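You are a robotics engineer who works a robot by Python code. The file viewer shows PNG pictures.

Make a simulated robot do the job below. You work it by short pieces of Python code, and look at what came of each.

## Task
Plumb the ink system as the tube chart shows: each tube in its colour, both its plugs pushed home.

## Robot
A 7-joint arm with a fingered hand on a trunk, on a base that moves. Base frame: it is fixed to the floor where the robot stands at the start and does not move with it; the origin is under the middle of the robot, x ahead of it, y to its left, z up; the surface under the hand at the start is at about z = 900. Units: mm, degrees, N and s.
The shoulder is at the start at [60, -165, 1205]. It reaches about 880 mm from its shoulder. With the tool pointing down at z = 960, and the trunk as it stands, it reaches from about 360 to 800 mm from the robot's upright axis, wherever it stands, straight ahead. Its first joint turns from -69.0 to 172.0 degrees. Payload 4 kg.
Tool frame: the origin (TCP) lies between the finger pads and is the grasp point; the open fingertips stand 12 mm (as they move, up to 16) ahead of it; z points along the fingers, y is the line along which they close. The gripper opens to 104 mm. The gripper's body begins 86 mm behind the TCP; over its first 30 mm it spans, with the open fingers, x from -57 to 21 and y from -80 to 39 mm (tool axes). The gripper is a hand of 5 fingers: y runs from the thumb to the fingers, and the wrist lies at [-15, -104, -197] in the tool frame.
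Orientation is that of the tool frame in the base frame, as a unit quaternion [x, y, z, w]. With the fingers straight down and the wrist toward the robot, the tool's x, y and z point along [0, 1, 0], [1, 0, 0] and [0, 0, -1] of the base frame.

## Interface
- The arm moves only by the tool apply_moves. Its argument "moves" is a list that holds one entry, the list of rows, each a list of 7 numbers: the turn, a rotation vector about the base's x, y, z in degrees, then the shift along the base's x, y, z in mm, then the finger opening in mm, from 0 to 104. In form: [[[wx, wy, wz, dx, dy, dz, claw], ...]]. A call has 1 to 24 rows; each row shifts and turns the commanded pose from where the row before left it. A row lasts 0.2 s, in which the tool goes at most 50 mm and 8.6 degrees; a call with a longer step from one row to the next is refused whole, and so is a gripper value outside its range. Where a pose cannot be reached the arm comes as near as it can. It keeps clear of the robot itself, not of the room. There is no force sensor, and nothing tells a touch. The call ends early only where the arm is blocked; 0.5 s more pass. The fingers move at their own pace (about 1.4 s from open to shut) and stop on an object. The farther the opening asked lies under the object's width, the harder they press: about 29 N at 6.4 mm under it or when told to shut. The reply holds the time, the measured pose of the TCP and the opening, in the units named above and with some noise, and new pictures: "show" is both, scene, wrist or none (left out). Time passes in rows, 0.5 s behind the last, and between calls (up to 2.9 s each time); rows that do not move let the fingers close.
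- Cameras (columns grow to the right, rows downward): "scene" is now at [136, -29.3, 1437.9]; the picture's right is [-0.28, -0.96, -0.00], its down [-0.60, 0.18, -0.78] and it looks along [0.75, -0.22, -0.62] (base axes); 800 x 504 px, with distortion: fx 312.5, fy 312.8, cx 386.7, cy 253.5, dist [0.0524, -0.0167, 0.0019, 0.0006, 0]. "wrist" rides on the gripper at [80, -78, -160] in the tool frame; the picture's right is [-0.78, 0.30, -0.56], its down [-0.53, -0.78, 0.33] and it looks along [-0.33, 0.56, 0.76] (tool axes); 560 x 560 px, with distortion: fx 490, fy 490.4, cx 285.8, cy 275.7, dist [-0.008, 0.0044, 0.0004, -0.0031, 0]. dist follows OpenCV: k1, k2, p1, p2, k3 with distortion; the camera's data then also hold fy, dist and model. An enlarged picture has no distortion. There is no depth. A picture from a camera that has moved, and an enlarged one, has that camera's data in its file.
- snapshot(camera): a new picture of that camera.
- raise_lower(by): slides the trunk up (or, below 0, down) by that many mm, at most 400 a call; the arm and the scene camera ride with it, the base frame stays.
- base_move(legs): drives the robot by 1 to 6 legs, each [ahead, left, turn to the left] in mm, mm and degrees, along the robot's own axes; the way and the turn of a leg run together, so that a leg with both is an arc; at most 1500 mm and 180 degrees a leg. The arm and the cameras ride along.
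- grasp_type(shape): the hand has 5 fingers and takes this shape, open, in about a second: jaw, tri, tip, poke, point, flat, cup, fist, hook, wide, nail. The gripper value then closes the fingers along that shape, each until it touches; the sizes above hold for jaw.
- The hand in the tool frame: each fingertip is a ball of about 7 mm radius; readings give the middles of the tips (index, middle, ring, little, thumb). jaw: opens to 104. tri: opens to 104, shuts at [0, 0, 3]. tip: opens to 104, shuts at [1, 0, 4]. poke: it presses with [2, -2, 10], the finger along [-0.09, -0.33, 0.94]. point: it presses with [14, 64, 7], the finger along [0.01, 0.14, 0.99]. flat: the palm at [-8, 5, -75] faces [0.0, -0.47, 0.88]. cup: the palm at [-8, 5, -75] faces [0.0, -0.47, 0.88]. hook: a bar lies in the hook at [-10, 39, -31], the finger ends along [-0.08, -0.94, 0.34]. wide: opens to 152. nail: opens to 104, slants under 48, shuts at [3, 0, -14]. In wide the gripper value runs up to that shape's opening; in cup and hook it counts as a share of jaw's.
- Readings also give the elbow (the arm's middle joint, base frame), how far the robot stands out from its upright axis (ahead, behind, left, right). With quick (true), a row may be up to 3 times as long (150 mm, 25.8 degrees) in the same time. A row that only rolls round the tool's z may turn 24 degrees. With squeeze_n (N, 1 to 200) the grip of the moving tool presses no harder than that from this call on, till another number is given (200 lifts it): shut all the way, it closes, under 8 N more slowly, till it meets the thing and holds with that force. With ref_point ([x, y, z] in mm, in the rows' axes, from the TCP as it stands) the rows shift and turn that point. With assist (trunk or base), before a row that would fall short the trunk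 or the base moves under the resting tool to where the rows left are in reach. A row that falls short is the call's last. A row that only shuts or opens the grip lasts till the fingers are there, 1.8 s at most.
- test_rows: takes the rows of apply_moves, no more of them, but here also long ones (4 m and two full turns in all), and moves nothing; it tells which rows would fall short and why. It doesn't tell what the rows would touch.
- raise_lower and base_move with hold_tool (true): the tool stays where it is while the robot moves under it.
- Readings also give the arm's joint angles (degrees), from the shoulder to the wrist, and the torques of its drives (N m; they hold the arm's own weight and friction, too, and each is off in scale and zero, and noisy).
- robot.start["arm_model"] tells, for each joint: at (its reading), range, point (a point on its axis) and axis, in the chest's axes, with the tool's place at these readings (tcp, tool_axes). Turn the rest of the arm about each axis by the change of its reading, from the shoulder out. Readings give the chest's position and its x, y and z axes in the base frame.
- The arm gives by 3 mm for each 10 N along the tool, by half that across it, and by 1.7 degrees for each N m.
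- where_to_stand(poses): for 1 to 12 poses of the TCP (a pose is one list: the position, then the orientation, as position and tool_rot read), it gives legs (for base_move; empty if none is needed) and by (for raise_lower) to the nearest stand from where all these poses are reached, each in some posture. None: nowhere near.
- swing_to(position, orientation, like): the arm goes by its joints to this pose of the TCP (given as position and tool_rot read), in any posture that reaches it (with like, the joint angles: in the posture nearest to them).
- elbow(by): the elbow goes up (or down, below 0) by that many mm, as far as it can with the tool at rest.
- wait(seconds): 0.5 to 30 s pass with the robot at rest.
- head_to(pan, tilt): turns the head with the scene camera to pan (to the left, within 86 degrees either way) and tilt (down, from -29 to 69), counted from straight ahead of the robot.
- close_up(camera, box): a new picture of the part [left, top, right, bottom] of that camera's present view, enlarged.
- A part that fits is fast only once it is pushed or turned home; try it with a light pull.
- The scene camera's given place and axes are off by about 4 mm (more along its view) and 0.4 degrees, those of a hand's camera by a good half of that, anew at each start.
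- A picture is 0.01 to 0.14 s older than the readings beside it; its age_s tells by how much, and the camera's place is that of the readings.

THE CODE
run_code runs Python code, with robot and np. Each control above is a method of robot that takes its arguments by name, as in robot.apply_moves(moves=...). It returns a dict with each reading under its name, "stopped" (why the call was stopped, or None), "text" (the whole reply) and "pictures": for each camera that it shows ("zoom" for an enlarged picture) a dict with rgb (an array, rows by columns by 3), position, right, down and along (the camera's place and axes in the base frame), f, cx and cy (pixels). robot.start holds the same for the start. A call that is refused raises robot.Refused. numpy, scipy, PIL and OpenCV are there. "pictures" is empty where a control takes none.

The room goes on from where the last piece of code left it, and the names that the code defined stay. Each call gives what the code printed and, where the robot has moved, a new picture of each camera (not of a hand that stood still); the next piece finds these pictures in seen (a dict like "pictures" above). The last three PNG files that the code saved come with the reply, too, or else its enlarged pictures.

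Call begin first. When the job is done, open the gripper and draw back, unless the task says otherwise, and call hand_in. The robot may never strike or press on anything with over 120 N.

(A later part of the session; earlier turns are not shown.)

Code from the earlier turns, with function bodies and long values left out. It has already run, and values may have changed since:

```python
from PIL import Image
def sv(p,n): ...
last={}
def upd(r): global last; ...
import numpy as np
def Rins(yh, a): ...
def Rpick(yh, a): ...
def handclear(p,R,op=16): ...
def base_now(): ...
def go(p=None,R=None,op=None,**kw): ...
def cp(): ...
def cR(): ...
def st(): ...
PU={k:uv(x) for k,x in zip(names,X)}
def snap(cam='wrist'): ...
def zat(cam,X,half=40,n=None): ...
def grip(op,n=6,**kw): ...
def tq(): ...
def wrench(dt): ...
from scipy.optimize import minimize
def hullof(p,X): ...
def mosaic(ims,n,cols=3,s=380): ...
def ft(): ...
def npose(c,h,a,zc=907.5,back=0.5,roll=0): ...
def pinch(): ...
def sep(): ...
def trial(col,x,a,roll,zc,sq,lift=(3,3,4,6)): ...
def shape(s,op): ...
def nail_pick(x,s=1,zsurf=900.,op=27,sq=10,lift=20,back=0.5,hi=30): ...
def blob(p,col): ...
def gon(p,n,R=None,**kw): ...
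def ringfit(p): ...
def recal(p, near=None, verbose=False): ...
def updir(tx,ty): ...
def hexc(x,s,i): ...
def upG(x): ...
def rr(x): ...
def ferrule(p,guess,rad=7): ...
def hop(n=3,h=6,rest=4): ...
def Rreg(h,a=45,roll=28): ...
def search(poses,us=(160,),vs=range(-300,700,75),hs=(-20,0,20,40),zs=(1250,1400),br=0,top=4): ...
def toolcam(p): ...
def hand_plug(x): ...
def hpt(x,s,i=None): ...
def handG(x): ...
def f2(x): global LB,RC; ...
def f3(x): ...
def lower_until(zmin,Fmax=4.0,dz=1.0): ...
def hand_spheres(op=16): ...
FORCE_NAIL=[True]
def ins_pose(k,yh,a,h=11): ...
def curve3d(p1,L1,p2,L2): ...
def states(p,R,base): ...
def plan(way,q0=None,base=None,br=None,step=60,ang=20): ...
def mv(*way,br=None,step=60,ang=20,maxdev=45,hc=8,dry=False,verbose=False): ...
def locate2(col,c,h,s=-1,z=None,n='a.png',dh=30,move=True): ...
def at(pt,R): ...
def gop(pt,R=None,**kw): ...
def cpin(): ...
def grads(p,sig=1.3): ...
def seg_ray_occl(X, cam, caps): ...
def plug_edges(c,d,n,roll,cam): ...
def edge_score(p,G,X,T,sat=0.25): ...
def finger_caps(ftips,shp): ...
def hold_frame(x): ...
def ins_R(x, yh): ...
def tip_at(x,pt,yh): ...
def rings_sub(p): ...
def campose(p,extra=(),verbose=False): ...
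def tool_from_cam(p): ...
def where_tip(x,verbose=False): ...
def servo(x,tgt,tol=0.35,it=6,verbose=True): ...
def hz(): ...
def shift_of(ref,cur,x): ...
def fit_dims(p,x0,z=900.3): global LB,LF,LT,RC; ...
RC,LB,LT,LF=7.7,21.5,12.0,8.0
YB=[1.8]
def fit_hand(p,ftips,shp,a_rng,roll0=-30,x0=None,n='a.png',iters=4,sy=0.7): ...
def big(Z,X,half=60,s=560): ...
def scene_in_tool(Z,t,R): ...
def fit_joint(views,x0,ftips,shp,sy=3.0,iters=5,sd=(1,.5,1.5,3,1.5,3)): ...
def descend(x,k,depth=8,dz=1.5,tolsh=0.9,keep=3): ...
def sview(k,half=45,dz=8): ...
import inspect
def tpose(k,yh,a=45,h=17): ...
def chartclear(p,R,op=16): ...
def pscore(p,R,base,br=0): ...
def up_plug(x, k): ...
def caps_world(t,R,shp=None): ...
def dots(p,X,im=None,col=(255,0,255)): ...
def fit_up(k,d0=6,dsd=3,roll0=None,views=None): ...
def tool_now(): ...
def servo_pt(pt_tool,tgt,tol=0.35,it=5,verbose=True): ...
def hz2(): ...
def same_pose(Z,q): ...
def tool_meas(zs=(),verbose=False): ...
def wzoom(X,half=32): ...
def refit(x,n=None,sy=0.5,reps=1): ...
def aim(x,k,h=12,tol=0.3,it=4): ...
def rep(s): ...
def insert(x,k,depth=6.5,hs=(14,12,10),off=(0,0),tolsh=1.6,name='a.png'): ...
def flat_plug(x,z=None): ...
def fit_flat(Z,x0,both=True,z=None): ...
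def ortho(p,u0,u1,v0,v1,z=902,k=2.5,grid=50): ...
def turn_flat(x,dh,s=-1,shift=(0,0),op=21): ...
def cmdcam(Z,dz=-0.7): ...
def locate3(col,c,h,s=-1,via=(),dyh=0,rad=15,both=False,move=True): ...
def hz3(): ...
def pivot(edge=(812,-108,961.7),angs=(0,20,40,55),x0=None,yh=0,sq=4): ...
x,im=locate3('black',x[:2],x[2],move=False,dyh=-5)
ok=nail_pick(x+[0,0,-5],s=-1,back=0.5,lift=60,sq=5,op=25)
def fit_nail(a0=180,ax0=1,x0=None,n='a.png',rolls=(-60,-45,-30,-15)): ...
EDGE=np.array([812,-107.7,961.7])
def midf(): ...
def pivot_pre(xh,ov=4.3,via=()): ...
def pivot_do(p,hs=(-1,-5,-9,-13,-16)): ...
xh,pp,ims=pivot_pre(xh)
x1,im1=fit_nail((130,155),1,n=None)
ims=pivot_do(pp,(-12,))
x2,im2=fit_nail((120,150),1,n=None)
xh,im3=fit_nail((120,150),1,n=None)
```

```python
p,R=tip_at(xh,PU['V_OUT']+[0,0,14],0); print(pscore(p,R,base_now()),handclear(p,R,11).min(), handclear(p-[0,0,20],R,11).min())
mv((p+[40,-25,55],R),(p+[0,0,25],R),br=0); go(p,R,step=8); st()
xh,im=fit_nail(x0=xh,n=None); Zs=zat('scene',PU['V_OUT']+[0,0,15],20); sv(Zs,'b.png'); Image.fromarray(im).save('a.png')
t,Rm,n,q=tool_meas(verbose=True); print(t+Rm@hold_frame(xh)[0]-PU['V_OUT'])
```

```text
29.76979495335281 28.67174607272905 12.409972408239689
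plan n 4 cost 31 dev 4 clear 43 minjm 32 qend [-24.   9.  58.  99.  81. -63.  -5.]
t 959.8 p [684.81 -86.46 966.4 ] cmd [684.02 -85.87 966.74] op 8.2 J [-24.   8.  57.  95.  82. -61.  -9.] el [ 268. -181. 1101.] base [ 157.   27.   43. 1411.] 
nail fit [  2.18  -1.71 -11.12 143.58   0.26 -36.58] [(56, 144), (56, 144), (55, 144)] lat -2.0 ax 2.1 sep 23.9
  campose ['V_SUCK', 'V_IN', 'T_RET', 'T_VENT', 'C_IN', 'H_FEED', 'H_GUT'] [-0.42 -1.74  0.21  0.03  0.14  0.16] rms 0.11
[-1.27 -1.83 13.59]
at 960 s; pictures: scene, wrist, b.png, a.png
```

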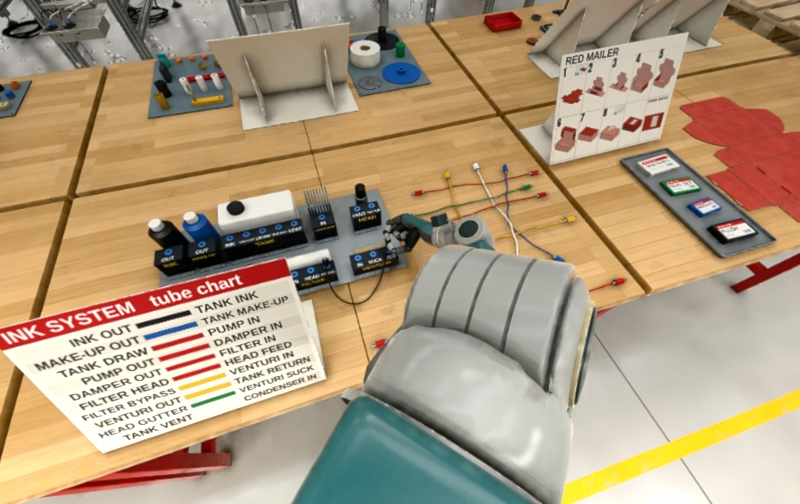

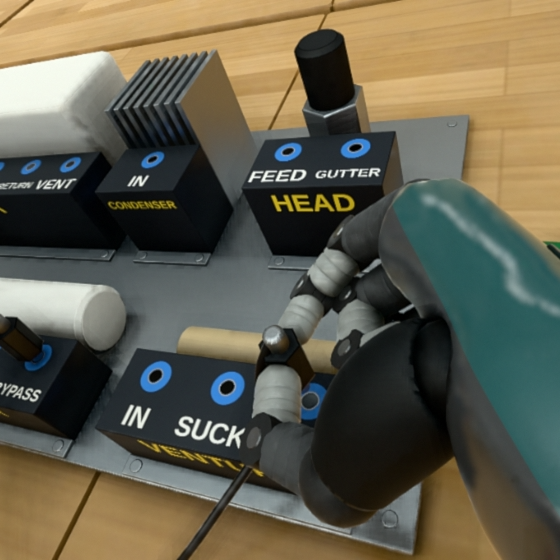

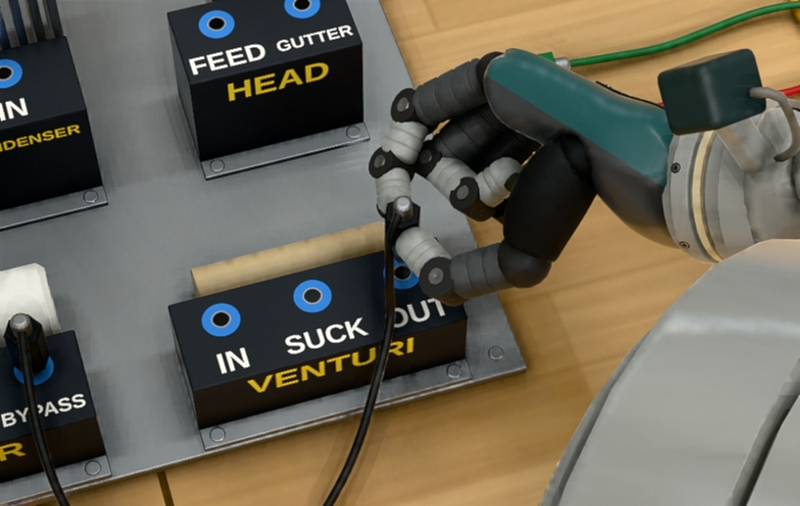

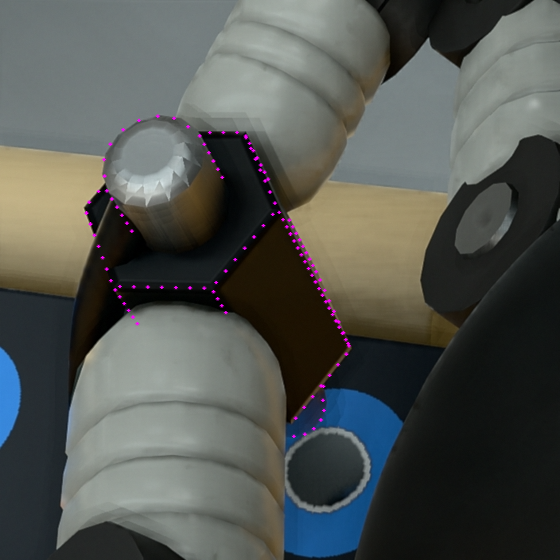

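```python
def insert(x,k,depth=7.5,hs=(14,11,8),off=(0,0),tolsh=1.6,name='a.png',minr=1):
    zf=hz3 if last['shape']=='nail' else hz2
    tip,d=hold_frame(x); B=[]; R=cR(); b=np.zeros(3)
    for h in hs:
        go(PU[k]+[0,0,h]-R@tip-b,step=6); t,Rm,n,q=tool_meas()
        if n>=minr: B.append(t+Rm@tip-(cp()+R@tip)); b=np.mean(B,0)
    assert len(B)>=2,'no rings'
    print(' bias',b,'sd',np.std(B,0),'n',n,'tilt',np.degrees((Rm@d)[:2]))
    ref=zf(); t0=tq(); ims=[ref['rgb']]; ok=True; F0=None
    for h in [2,-1.5,-4]+list(np.arange(-6,-depth+0.1,-2))+[-depth]:
        go(PU[k]+[*off,h]-R@tip-b,step=2); cur=zf(); sh=shift_of(ref,cur,x); t,Rm,n,q=tool_meas(); ims.append(cur['rgb']); F=wrench(tq()-t0)
        if F0 is None: F0=F
        print('  h',h,t+Rm@tip-PU[k],n,'shift',sh.round(1),'F',(F-F0).round(1),round(sep(),1))
        if np.linalg.norm(sh)>tolsh+max(-h-2,0)*0.3: ok=False; break
    if name: mosaic(ims[-6:],name,s=330)
    return ok
ok=insert(xh,'V_OUT'); print(ok)
```

```text
bias [-0.78 -1.89 -0.75] sd [0.15 0.38 0.25] n 7 tilt [-0.   -0.47]
  h 2 [-0.53  0.02  2.95] 7 shift [-0.1 -0.2] F [0. 0. 0.] 23.9
  h -1.5 [-0.75  0.23  1.5 ] 7 shift [-0.3 -1.1] F [0.4 0.4 3.2] 24.5
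  h -4 [-0.47  0.01 -1.33] 7 shift [-2.4 -3.1] F [ 4.2  0.6 -1.7] 25.8
False
at 964 s; pictures: scene, wrist, a.png
```

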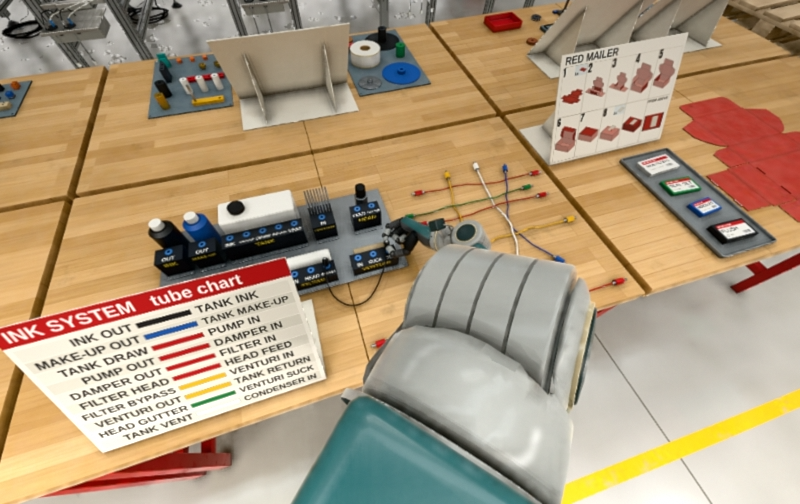

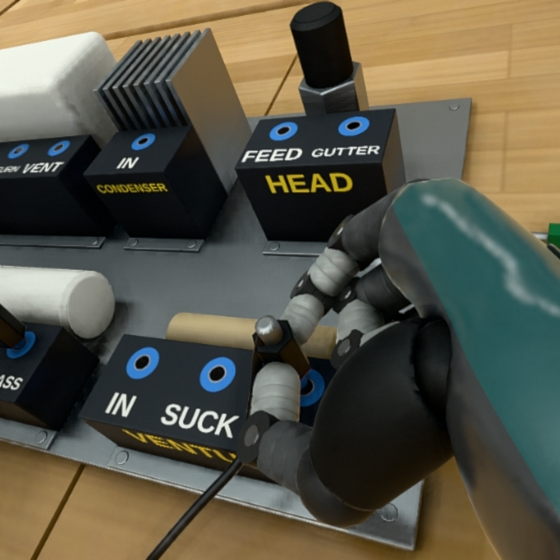

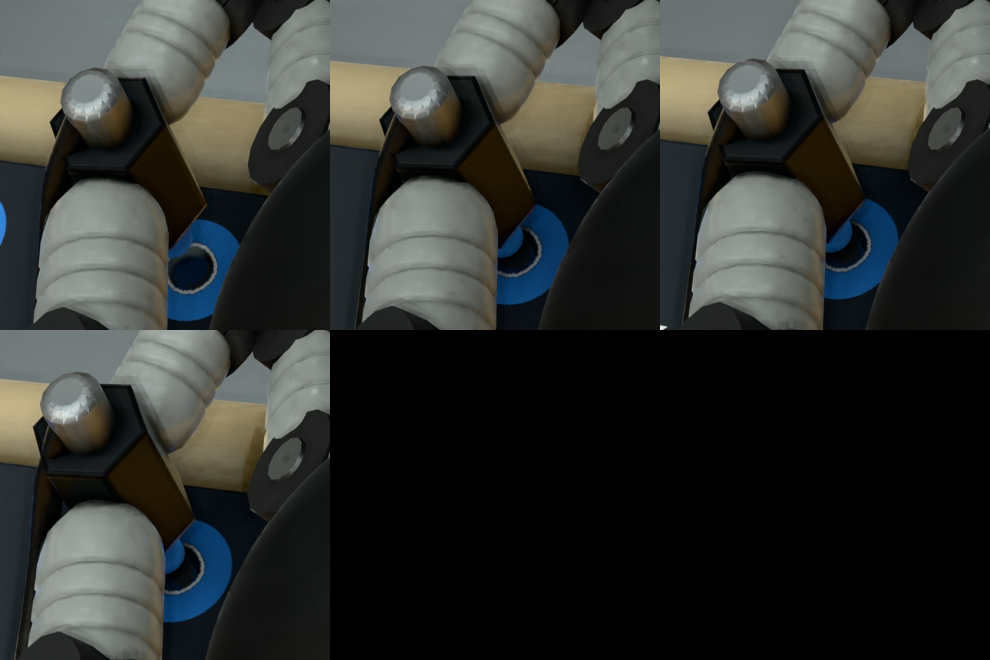

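```python
x2,im=fit_nail((135,150),0,n='a.png'); t,Rm,n,q=tool_meas(verbose=True); tip=t+Rm@hold_frame(x2)[0]; ray=(tip-q['position'])/np.linalg.norm(tip-q['position']); s=(PU['V_OUT'][2]-tip[2])/ray[2]
print(tip-PU['V_OUT'],ray,s,tip+s*ray-PU['V_OUT'],np.degrees((Rm@hold_frame(x2)[1])[:2]),ft())
Z,t,R,n=wzoom(PU['V_OUT'],20); Image.fromarray(ortho(Z,PU['V_OUT'][0]-15,PU['V_OUT'][0]+15,PU['V_OUT'][1]-15,PU['V_OUT'][1]+15,z=PU['V_OUT'][2],k=18,grid=5)).save('b.png'); print(PU['V_OUT'])
```

```text
nail fit [  5.94  -1.13 -12.82 146.09  -1.36 -33.98] [(58, 146), (56, 146), (56, 146), (56, 146), (53, 146), (50, 146)] lat -2.1 ax -1.5 sep 25.8
  campose ['V_SUCK', 'V_IN', 'T_RET', 'T_VENT', 'C_IN', 'H_FEED', 'H_GUT'] [ 0.23 -0.94 -1.83 -0.07  0.24  0.02] rms 0.08
[-0.48 -0.07  2.69] [ 0.38  0.35 -0.85] 3.151873050306508 [0.73 1.04 0.  ] [-1.54 -3.  ] [[2.4, 11.5, -12.6], [4.7, -14.3, -14.9]]
[682.53 -93.31 937.86]
at 964 s; pictures: a.png, b.png
```

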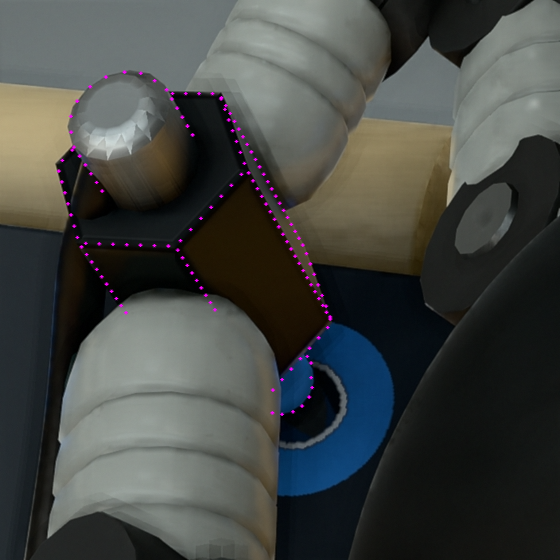

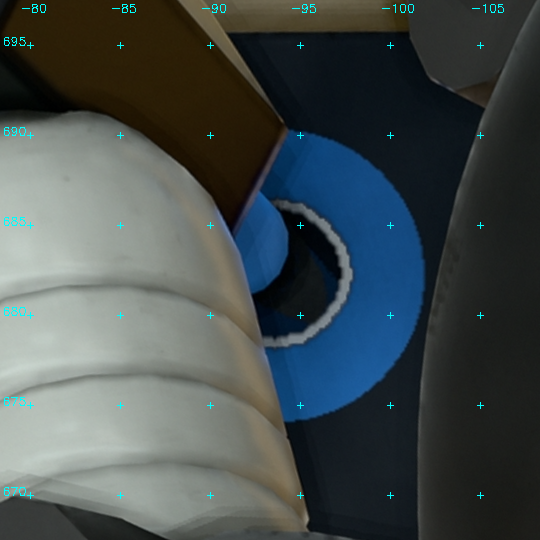

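```python
src=inspect.getsource(fit_nail).replace("[0,YB[0],0]","[0,YN[0],0]").replace("(o[1]/0.5)**2","(o[1]/0.15)**2").replace("(np.hypot(o[0],o[2])/2.5)**2","(np.hypot(o[0]-0.5,o[2]-2)/2.5)**2").replace("mid[2]+AX*sa+LA*ca","mid[2]+2+AX*sa+LA*ca")
YN=[1.55]; exec(src); SRC={'fit_nail':src}
go(cp()+[0,0,10],step=4)
xh,im=fit_nail((135,150),0,n='b.png')
p,R=tip_at(xh,PU['V_OUT']+[0,0,14],0); go(p,R,step=5)
def insert(x,k,depth=7.5,hs=(13,10,7),off=(0,0),tolsh=1.0,name='a.png',minr=1):
    zf=hz3 if last['shape']=='nail' else hz2
    tip,d=hold_frame(x); B=[]; R=cR(); b=np.zeros(3)
    for h in hs:
        go(PU[k]+[0,0,h]-R@tip-b,step=6); t,Rm,n,q=tool_meas()
        if n>=minr: B.append(t+Rm@tip-(cp()+R@tip)); b=np.mean(B,0)
    assert len(B)>=2,'no rings'
    print(' bias',b,'sd',np.std(B,0),'n',n,'tilt',np.degrees((Rm@d)[:2]))
    ref=zf(); t0=tq(); ims=[ref['rgb']]; ok=True; F0=None
    for h in [2,0,-2,-4]+list(np.arange(-6,-depth+0.1,-2))+[-depth]:
        go(PU[k]+[*off,h]-R@tip-b,step=2); cur=zf(); sh=shift_of(ref,cur,x); t,Rm,n,q=tool_meas(); ims.append(cur['rgb']); F=wrench(tq()-t0); e=t+Rm@tip-PU[k]
        if F0 is None: F0=F
        print('  h',h,e,n,'shift',sh.round(1),'F',(F-F0).round(1),round(sep(),1))
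        if np.linalg.norm(sh)>tolsh+max(-h-1,0)*0.3: ok=False; break
    if name: mosaic(ims[-6:],name,s=330)
    return ok
ok=insert(xh,'V_OUT'); print(ok)
```

```text
nail fit [  4.13   0.05 -10.64 146.98  -0.78 -36.07] [(55, 147), (55, 147), (55, 147), (53, 147), (48, 146), (44, 142)] lat -3.5 ax 0.6 sep 26.0
 bias [-1.34 -0.74 -0.13] sd [0.25 0.23 0.33] n 7 tilt [-0.39  0.05]
  h 2 [-0.1  -0.58  2.17] 7 shift [ 0.  -0.1] F [0. 0. 0.] 26.0
  h 0 [-0.14 -0.2  -0.1 ] 6 shift [-0.1 -0.1] F [-1.8  0.2  1.2] 26.0
  h -2 [ 0.22 -0.23 -1.88] 6 shift [-0.6 -0.7] F [-4.1  0.1  3.1] 26.0
  h -4 [ 0.52  0.1  -3.48] 6 shift [-1.2 -1.2] F [-1.7 -0.5  3.3] 25.6
  h -6.0 [ 0.55 -0.01 -5.38] 7 shift [-1.1 -1.2] F [-0.6 -0.   2.7] 25.6
  h -7.5 [ 0.48 -0.08 -5.71] 6 shift [-1.1 -1.2] F [-2.9 -0.4  4.9] 25.6
True
at 972 s; pictures: scene, wrist, b.png, a.png
```

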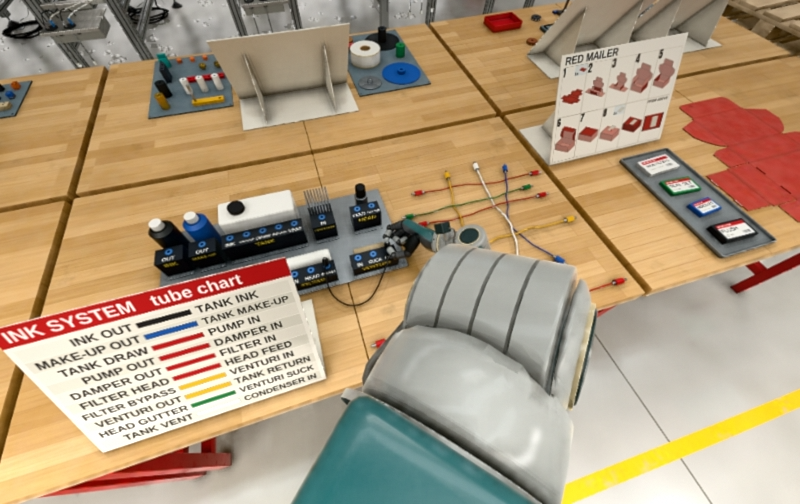

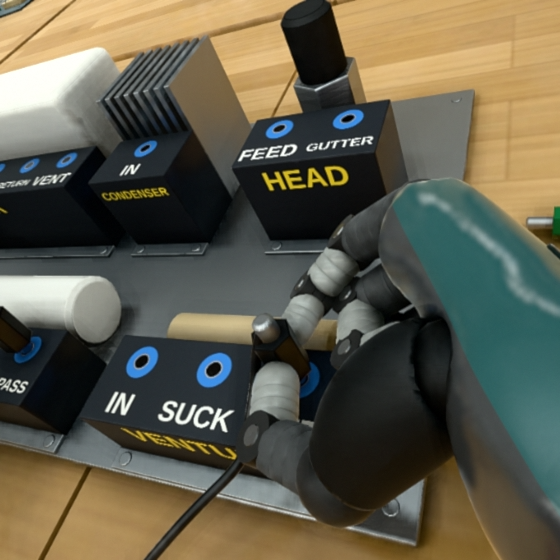

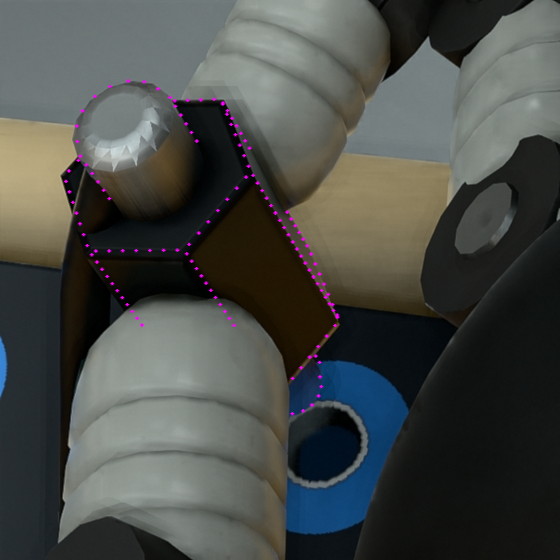

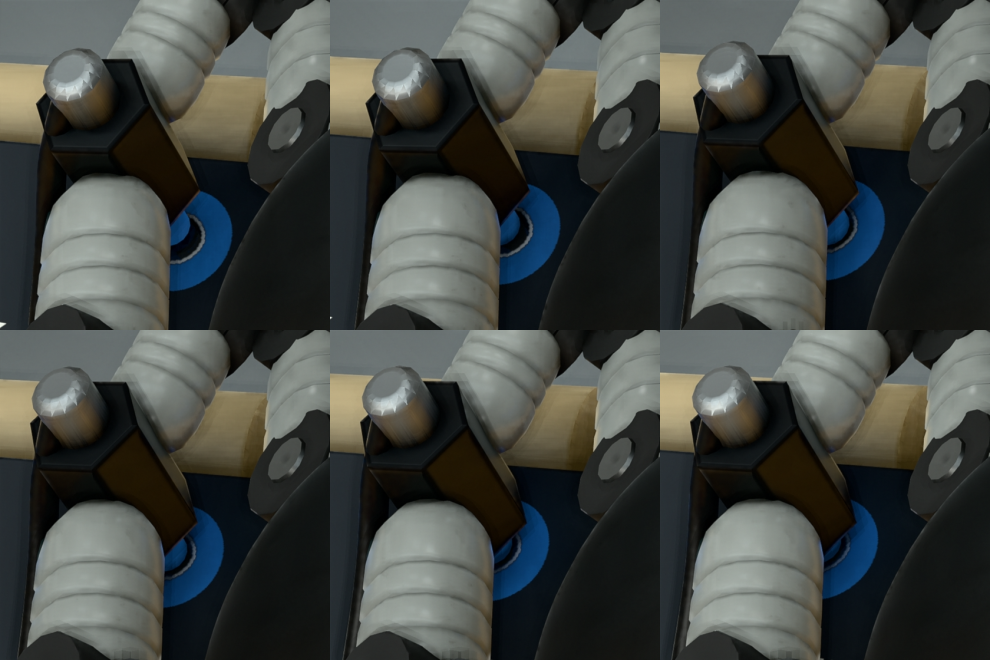

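```python
def depth_now(x,k):
    if last['shape']=='nail': x2,im=fit_nail(x0=x,n=None)
    else: x2,im=refit(x)
    t,Rm,n,q=tool_meas(); tip,d=hold_frame(x2); e=t+Rm@tip-PU[k]; print('  tip',e,'tilt',np.degrees((Rm@d)[:2]),n); return x2,-e[2],im
def seat(x,k,want=5.8,it=4):
    for i in range(it):
        x,dp,im=depth_now(x,k)
        if dp>want-0.4: break
        go(cp()+[0,0,-min(2,want-dp+0.5)])
    return x,dp,im
xh,dp,im=seat(xh,'V_OUT'); Image.fromarray(im).save('a.png')
```

```text
nail fit [  5.47   0.24 -11.28 148.16  -1.29 -30.4 ] [(48, 148), (43, 149), (43, 150)] lat -3.5 ax -0.7 sep 25.6
  tip [ 0.49 -0.3  -4.28] tilt [-0.87 -1.06] 6
nail fit [  6.25  -0.36 -11.9  150.53  -2.99 -26.65] [(49, 151), (49, 150), (46, 149)] lat -3.2 ax -1.5 sep 24.4
  tip [-0.61 -1.17 -4.2 ] tilt [-2.48 -3.41] 6
nail fit [  8.37  -0.33 -13.25 149.83  -3.6  -25.54] [(46, 150), (46, 150), (45, 149)] lat -2.5 ax -3.5 sep 24.8
  tip [-0.85 -0.91 -4.74] tilt [-3.08 -2.75] 6
nail fit [ 10.11  -0.61 -15.21 149.53  -2.84 -29.88] [(49, 150), (48, 149), (43, 151)] lat -1.9 ax -5.3 sep 24.2
  tip [-0.92 -1.62 -4.  ] tilt [-2.29 -2.43] 6
at 974 s; pictures: scene, wrist, a.png
```

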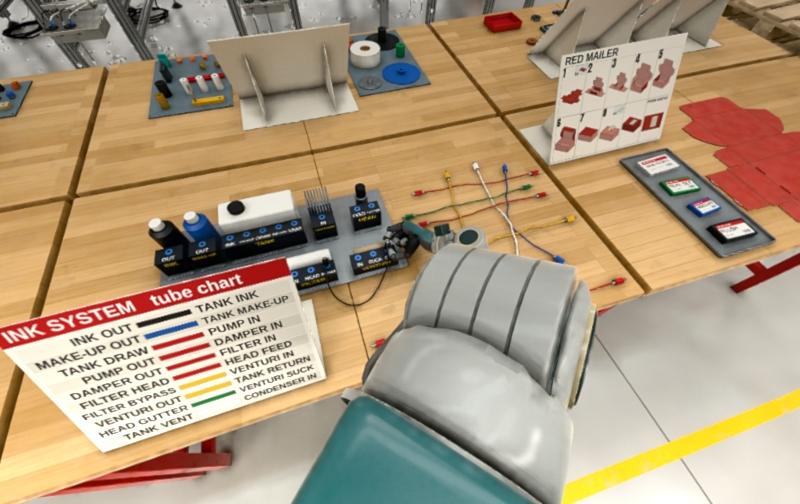

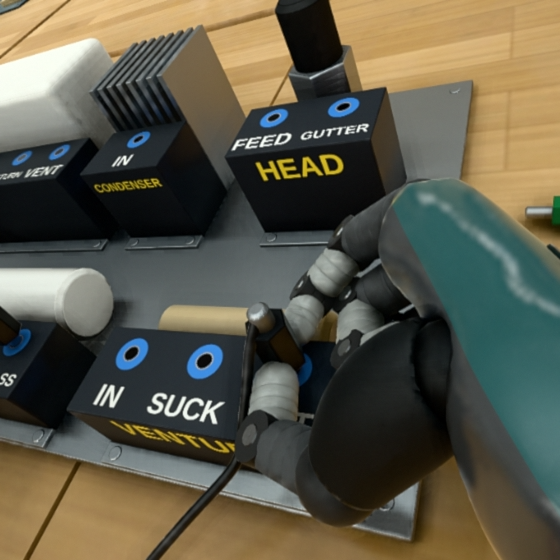

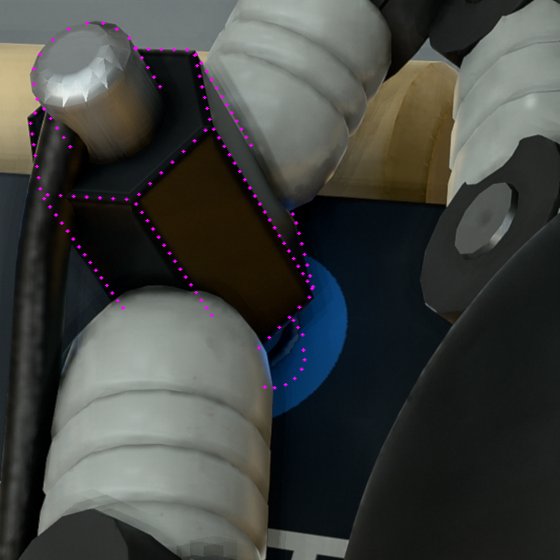

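```python
def nail_release():
    go(cp()+[0,0,1.5]); grip(17,5); grip(24,4); go(cp()+[0,-18,8],step=5); go(cp()+[0,-20,50],step=15)
nail_release()
def to_holder(k,yh,via=(),d0=5):
    shape('tip',30); FORCE_NAIL[0]=False
    p,R=tpose(k,yh,60,h=17+38); mv(*via,(p+[0,0,30],R),br=0); go(p,R,step=10)
    x,te,im=fit_up(k,d0=d0); return x,te,im
xs,te,im=to_holder('V_OUT',120,via=[([690,-120,1050.],Rpick(40,0))]); Image.fromarray(im).save('a.png'); st()
```

```text
plan n 9 cost 46 dev 1 clear 55 minjm 27 qend [ -30.   32.   49.  103.   88.  -86. -116.]
standing V_OUT [ 0.05 -0.08  6.3  -1.58 -1.65 31.79] [75, 75, 74, 72] rings 5 tool err [ 0.15 -0.7  -1.45]
t 992.8 p [682.61 -93.06 994.9 ] cmd [681.99 -93.63 995.96] op 31.2 J [ -30.   30.   47.  100.   86.  -84. -119.] el [ 340. -271. 1155.] base [ 158.   27.   43. 1411.]
at 993 s; pictures: scene, wrist, a.png
```

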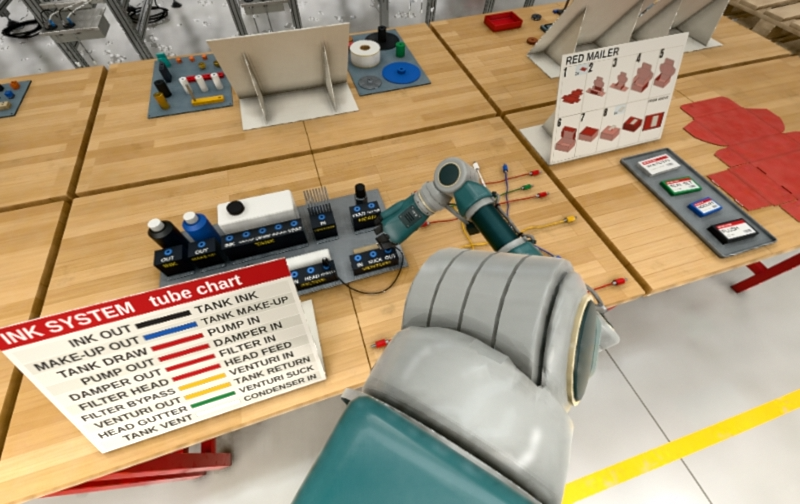

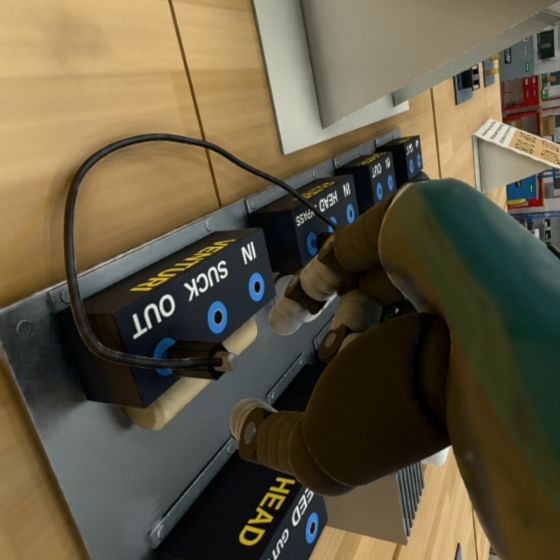

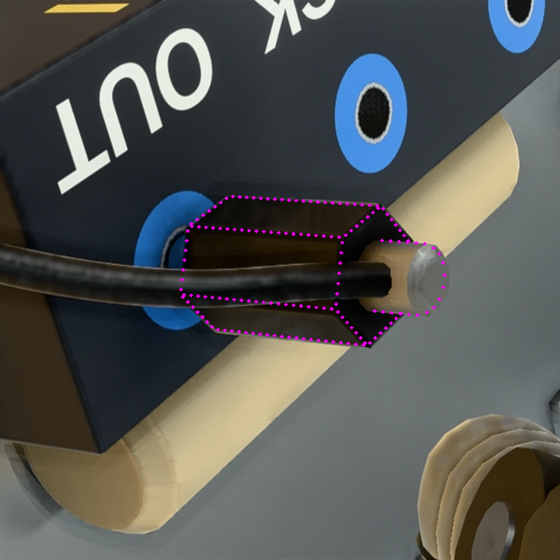

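```python
TP=np.array([0.8,0.9,3.3])
def regrasp(k,xs,te,yh0=120,up=1.0,sq=8,op=24):
    yh=-xs[5]+30; yh+=60*np.round((yh0-yh)/60); R=Rins(yh,60); c,d,n_=up_plug(xs,k); c=c-d*up; B=[te]
    grip(op,4)
    for h in (30,22):
        go(c+[0,0,h]-R@TP-np.mean(B,0),R,step=8); t,Rm,n,q=tool_meas()
        if n>=2: B.append(t+Rm@TP-(cp()+R@TP))
    b=np.mean(B[1:] if len(B)>2 else B,0); go(c-R@TP-b,R,step=5); i0=hz2()['rgb']
    grip(17,4); grip(0,8,squeeze_n=5); s0=sep(); grip(0,4,squeeze_n=sq); i1=hz2()['rgb']; t0=tq()
    go(cp()+[0,0,8],step=2); go(cp()+[0,0,12],step=4); print(' yh',round(yh),'b',b,len(B),'sep',round(s0,1),round(sep(),1),last['opening'],ft())
    xh,im=fit_tip(); return xh,[i0,i1,im]
def fit_tip(x0=None,n=None):
    H=hz2(); f=np.array(last['fingertips']); mid=(f[0]+f[4])/2+[0,YT[0],0]; Tc=toolcam(H); caps=finger_caps(f,'tip'); rng=np.random.default_rng(0); G=[grads(H,3.0),grads(H,1.3)]
    def E(x):
        c,d,n_=hand_plug(x); X,T,pt=plug_edges(c,d,n_,x[5],Tc['position']); k=~seg_ray_occl(X,Tc['position'],caps); return X[k],T[k]
    def F(x,l):
        c,d,n_=hand_plug(x); ax=(mid-c)@d; o=c+d*ax-mid
        return -edge_score(Tc,G[l],*E(x),(0.10,0.2)[l])+(o[1]/0.25)**2+(x[4]/4)**2+(np.hypot(o[0],o[2])/2.5)**2
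    C=np.r_[mid+[0.5,0,1],60,0,30]+np.array([1.5,.2,2,3,2,5])*rng.standard_normal((400,6)) if x0 is None else np.array(x0)+np.array([.7,.2,.9,2,1.2,3])*rng.standard_normal((150,6))
    res=[]; vw=(mid-Tc['position'])/np.linalg.norm(mid-Tc['position'])
    for x in sorted(C,key=lambda x:F(x,0))[:5 if x0 is None else 3]:
        s=minimize(F,x,args=(0,),method='Nelder-Mead',options=dict(initial_simplex=np.r_[[x],x+np.diag([1,.3,1,4,2,6])],maxfev=220))
        Sx=np.diag([.4,.2,.4,2,1,3.]); Sx[1,:3]=vw*1.2
        res.append(minimize(F,s.x,args=(1,),method='Nelder-Mead',options=dict(initial_simplex=np.r_[[s.x],s.x+Sx],maxfev=350)))
    res.sort(key=lambda s:s.fun); x=res[0].x; c,d,n_=hand_plug(x)
    print('tip fit',x,[(round(-s.fun),round(s.x[3])) for s in res],'lat %.1f ax %.1f'%((c-mid)@np.cross(d,[0,1,0]),(c-mid)@d),'sep',round(sep(),1))
    im=dots(Tc,E(x)[0])
    if n: Image.fromarray(im).save(n)
    return x,im
YT=[1.0]
def refit(x,n=None): return fit_tip(x,n)
xh,ims=regrasp('V_OUT',xs,te); t,Rm,n,q=tool_meas(); tip,d=hold_frame(xh); print(t+Rm@tip-PU['V_OUT'],np.degrees((Rm@d)[:2]),n); mosaic(ims,'a.png')
```

```text
yh 118 b [ 0.42  0.32 -1.29] 3 sep 24.3 23.0 6.8 [[0.2, 10.6, 3.8], [-0.4, -12.4, 2.9]]
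tip fit [ 1.89  0.15  1.59 58.67 -3.36 26.35] [(70, 59), (69, 62), (69, 62), (69, 62), (67, 61)] lat -2.6 ax -0.5 sep 23.0
[-0.71 -4.26 16.35] [ 0.39 -3.44] 4
at 1004 s; pictures: scene, wrist, a.png
```

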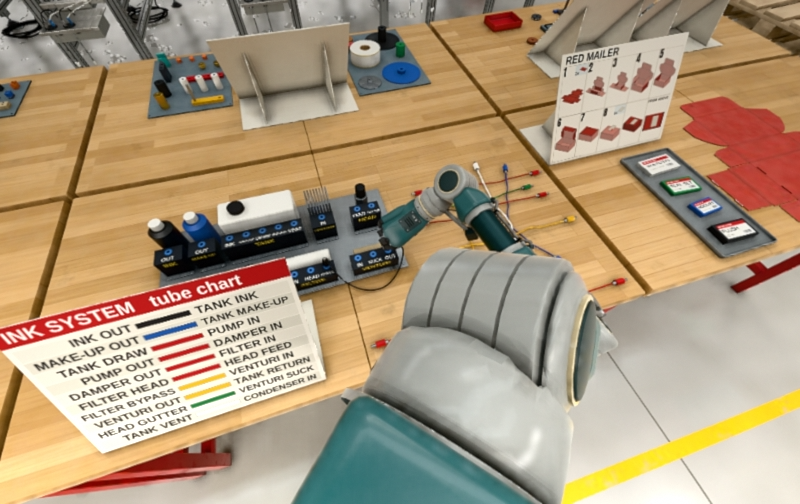

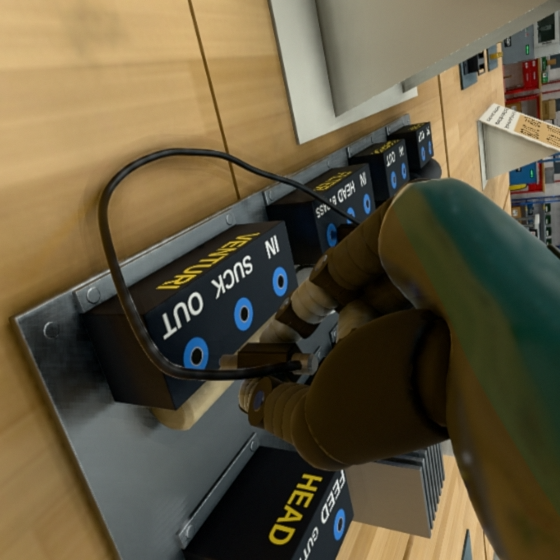

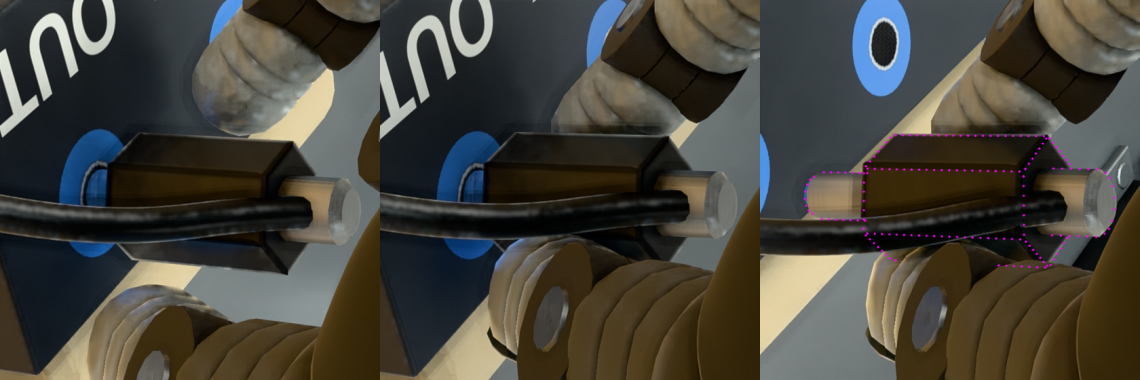

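```python
def fit_tip(x0=None,n=None,cref=None):
    H=hz2(); f=np.array(last['fingertips']); mid=TP if cref is None else cref; Tc=toolcam(H); caps=finger_caps(f,'tip'); rng=np.random.default_rng(0); G=[grads(H,3.0),grads(H,1.3)]
    vw=(mid-Tc['position'])/np.linalg.norm(mid-Tc['position'])
    def E(x):
        c,d,n_=hand_plug(x); X,T,pt=plug_edges(c,d,n_,x[5],Tc['position']); k=~seg_ray_occl(X,Tc['position'],caps); return X[k],T[k]
    def F(x,l):
        c,d,n_=hand_plug(x); o=c+d*((mid-c)@d)-mid; w=vw-d*(d@vw); w/=np.linalg.norm(w)
        return -edge_score(Tc,G[l],*E(x),(0.10,0.2)[l])+(o@w/0.2)**2+(x[4]/4)**2+(np.linalg.norm(o)/2.5)**2
    C=np.r_[mid+[0.5,0,1],60,0,30]+np.array([.8,.6,1.5,3,2,5])*rng.standard_normal((400,6)) if x0 is None else np.array(x0)+np.array([.6,.4,.9,2,1.2,3])*rng.standard_normal((150,6))
    res=[]
    for x in sorted(C,key=lambda x:F(x,0))[:5 if x0 is None else 3]:
        s=minimize(F,x,args=(0,),method='Nelder-Mead',options=dict(initial_simplex=np.r_[[x],x+np.diag([.7,.5,1,4,2,6])],maxfev=220))
        res.append(minimize(F,s.x,args=(1,),method='Nelder-Mead',options=dict(initial_simplex=np.r_[[s.x],s.x+np.diag([.3,.3,.4,2,1,3.])],maxfev=350)))
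    res.sort(key=lambda s:s.fun); x=res[0].x; c,d,n_=hand_plug(x)
    print('tip fit',x,[(round(-s.fun),round(s.x[3])) for s in res],'ax %.1f'%((c-mid)@d),'sep',round(sep(),1))
    im=dots(Tc,E(x)[0])
    if n: Image.fromarray(im).save(n)
    return x,im
xh,im=fit_tip(n='a.png'); t,Rm,n,q=tool_meas(); tip,d=hold_frame(xh); print(t+Rm@tip-PU['V_OUT'],np.degrees((Rm@d)[:2]),n)
p,R=tip_at(xh,PU['T_INK']+[0,0,14],100); print(handclear(p-[0,0,22],R,13).round())
path=mv(cp()+[0,0,50],(np.array([765,20,1045.]),ins_R(xh,105)),(p+[-15,0,50],R),(p+[0,0,15],R),br=0,dry=True,verbose=True)
```

```text
tip fit [ 1.32  0.98  3.8  60.39 -2.2  27.36] [(70, 60), (70, 58), (69, 61), (69, 61), (60, 62)] ax 0.7 sep 23.0
[ 0.62 -2.29 14.81] [ 1.32 -1.6 ] 3
[ 10.  18.  37.  73.   8.  12.  30.  51.  21.  22.  31.  24.  25.  35.
  63.  69.  64.  87. 107.  64.  95.]
[ 682.  -94. 1030.] [ -31.   31.   50.  104.   87.  -85. -114.] 206 30 36.0
[ 710.  -56. 1035.] [ -24.   32.   45.  104.   82.  -83. -106.] 189 32 83.0
[ 737.  -18. 1040.] [-20.  35.  38. 103.  79. -76. -98.] 189 39 84.0
[ 765.   20. 1045.] [-14.  38.  31. 101.  76. -70. -89.] 192 43 76.0
[ 772.   72. 1046.] [ -8.  40.  21. 101.  71. -66. -81.] 177 43 71.0
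[ 779.  124. 1048.] [ -0.  41.  11. 100.  66. -63. -74.] 141 44 61.0
[ 787.  176. 1049.] [  8.  41.   1.  97.  61. -60. -67.] 111 47 57.0
[ 794.  229. 1051.] [ 18.  40. -10.  92.  56. -57. -61.] 84 52 50.0
[ 801.  281. 1052.] [ 27.  37. -19.  86.  53. -55. -55.] 63 58 50.0
[ 816.  281. 1017.] [ 27.  36. -20.  79.  55. -50. -61.] 60 59 14.0
plan n 10 cost 38 dev 1 clear 14 minjm 30 qend [ 27.  36. -20.  79.  55. -50. -61.]
at 1004 s; pictures: a.png
```

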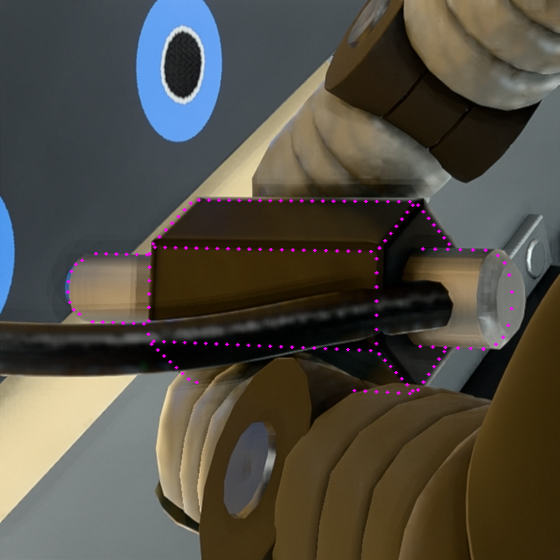

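```python
LF=8.8
mv(cp()+[0,0,70],(np.array([735,40,1110.]),ins_R(xh,105)),(np.array([775,200,1090.]),R),(p+[-12,0,45],R),br=0); go(p+[0,0,10],R,step=8); st()
xh,im=fit_tip(xh,n='a.png'); sv(zat('scene',[740,150,970],110),'b.png')
```

```text
plan n 10 cost 42 dev 1 clear 40 minjm 29 qend [ 26.  34. -15.  85.  51. -57. -59.]
t 1017.0 p [ 816.82  281.66 1011.6 ] cmd [ 816.09  280.69 1012.35] op 6.8 J [ 26.  33. -16.  80.  53. -52. -63.] el [ 538.  -82. 1162.] base [ 159.   30.   43. 1411.] 
tip fit [ 1.25  1.07  3.82 61.44 -3.28 26.39] [(78, 61), (77, 62), (73, 61)] ax 0.7 sep 23.0
at 1017 s; pictures: scene, wrist, a.png, b.png
```

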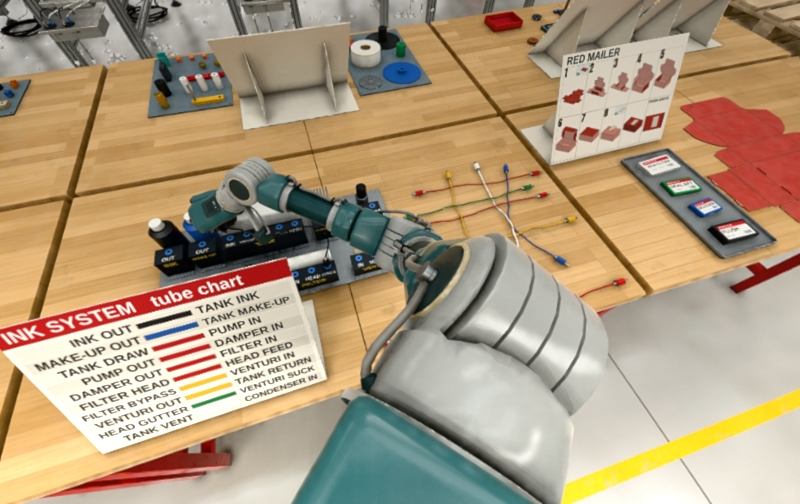

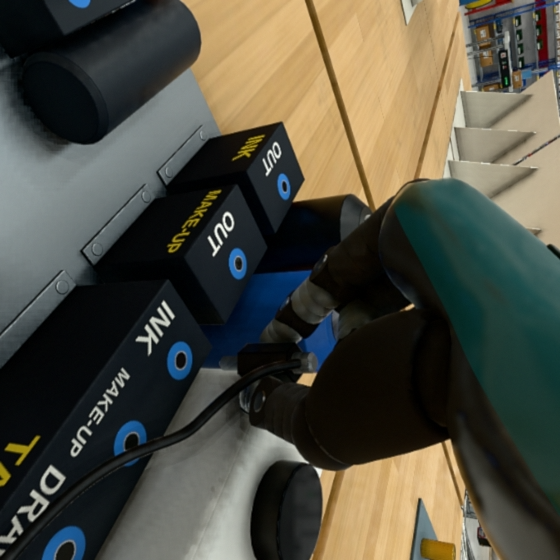

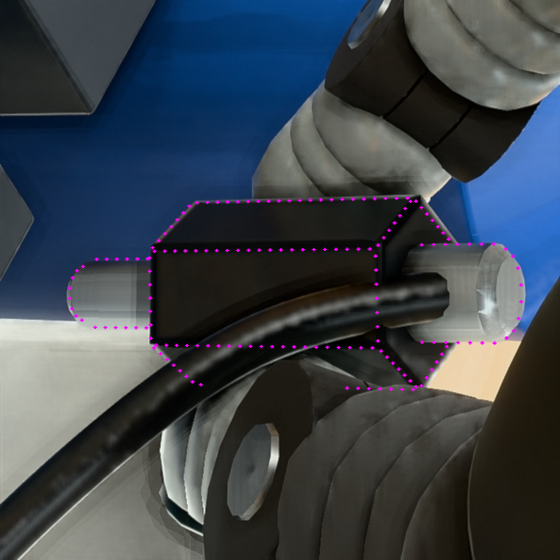

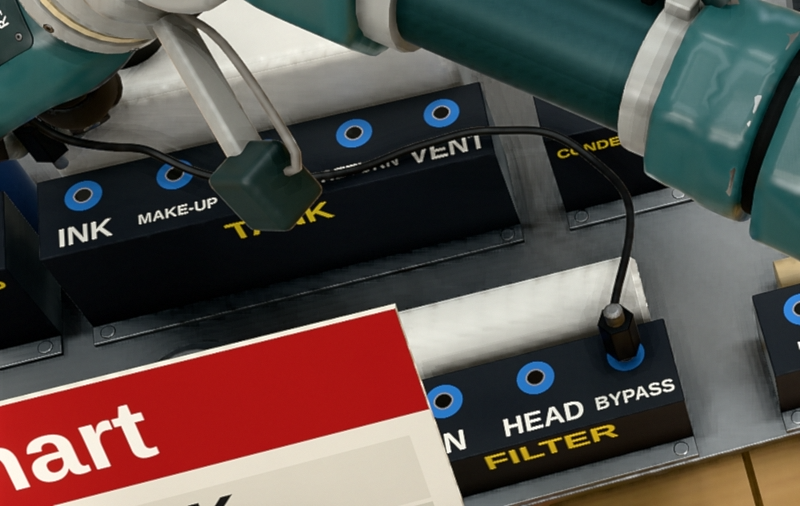

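```python
p,R=tip_at(xh,PU['T_INK']+[0,0,16],100); go(p,R,step=5)
ok=insert(xh,'T_INK',depth=7,name='a.png'); print(ok); xh2,dp,im=depth_now(xh,'T_INK')
```

```text
bias [ 0.23 -0.97 -1.81] sd [0.29 0.08 0.12] n 2 tilt [-0.08  0.2 ]
  h 2 [-1.33 -0.25  2.59] 2 shift [0. 0.] F [0. 0. 0.] 23.0
  h 0 [-0.53 -0.96  0.54] 2 shift [0. 0.] F [-2.3 -3.8  2.5] 23.0
  h -2 [ 0.97  0.97 -1.71] 2 shift [0.2 0. ] F [-1.4 -2.3  1.8] 23.0
  h -4 [ 0.6  -0.26 -2.27] 2 shift [0.4 0.1] F [-1.9 -2.3  3.1] 23.3
  h -6.0 [ 0.31  0.03 -3.75] 2 shift [0.5 0. ] F [-1.5 -2.4  5.4] 23.3
  h -7 [ 0.69  0.05 -4.31] 2 shift [1.1 0.1] F [-2.1 -3.6  5.5] 23.5
True
tip fit [ 0.49  1.11  2.64 61.5  -3.19 25.92] [(77, 62), (75, 61), (71, 61)] ax -0.7 sep 23.5
  tip [ 0.82  0.06 -2.92] tilt [0.06 0.36] 2
at 1023 s; pictures: scene, wrist, a.png
```

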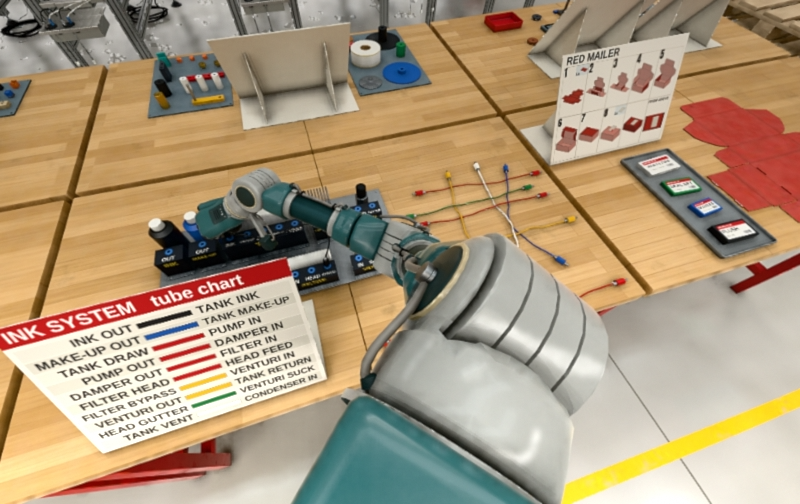

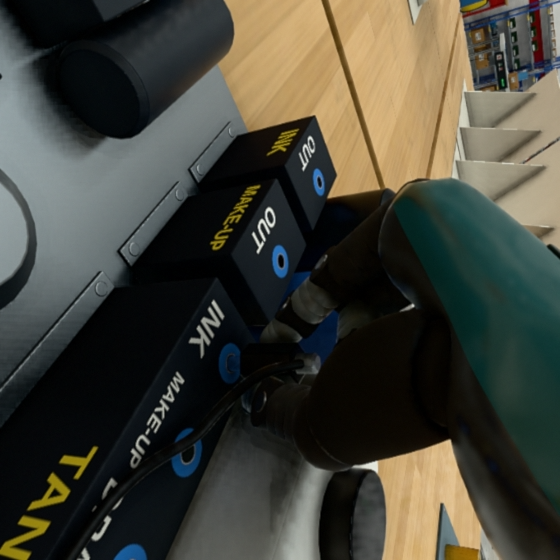

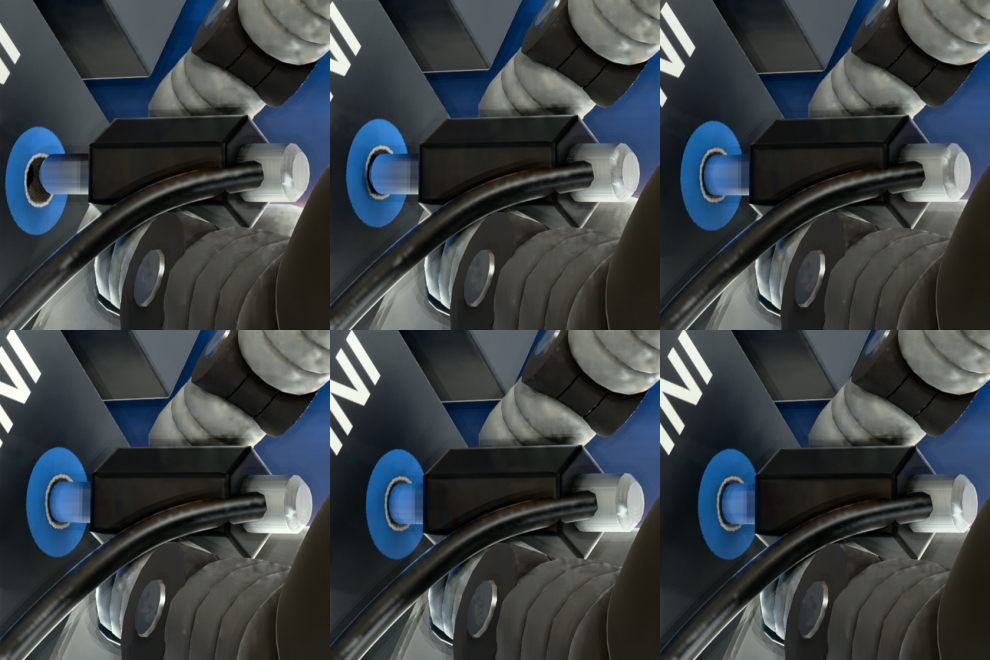

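```python
def tip_release(extra=2.0,op=24):
    if extra: go(cp()+[0,0,-extra],step=1)
    go(cp()+[0,0,extra+1.5]); grip(17,5); grip(op,4); go(cp()+[0,0,38],step=8)
tip_release()
xs,te,im=fit_up('T_INK',d0=5); Image.fromarray(im).save('a.png')
go(cp()+[-10,0,30],step=15); upd(robot.grasp_type(shape='poke')); print(last['fingertips'],last['opening'])
```

```text
standing T_INK [ 0.32  0.    5.81  1.43  0.11 44.8 ] [73, 73, 73, 73] rings 3 tool err [-0.63 -1.01 -0.29]
[[2.7, 6.0, 4.6], [-9.6, -3.1, -45.6], [-25.0, -7.0, -50.8], [-39.5, -8.0, -55.4], [10.8, 0.1, -37.7]] 0.0
at 1031 s; pictures: scene, wrist, a.png
```

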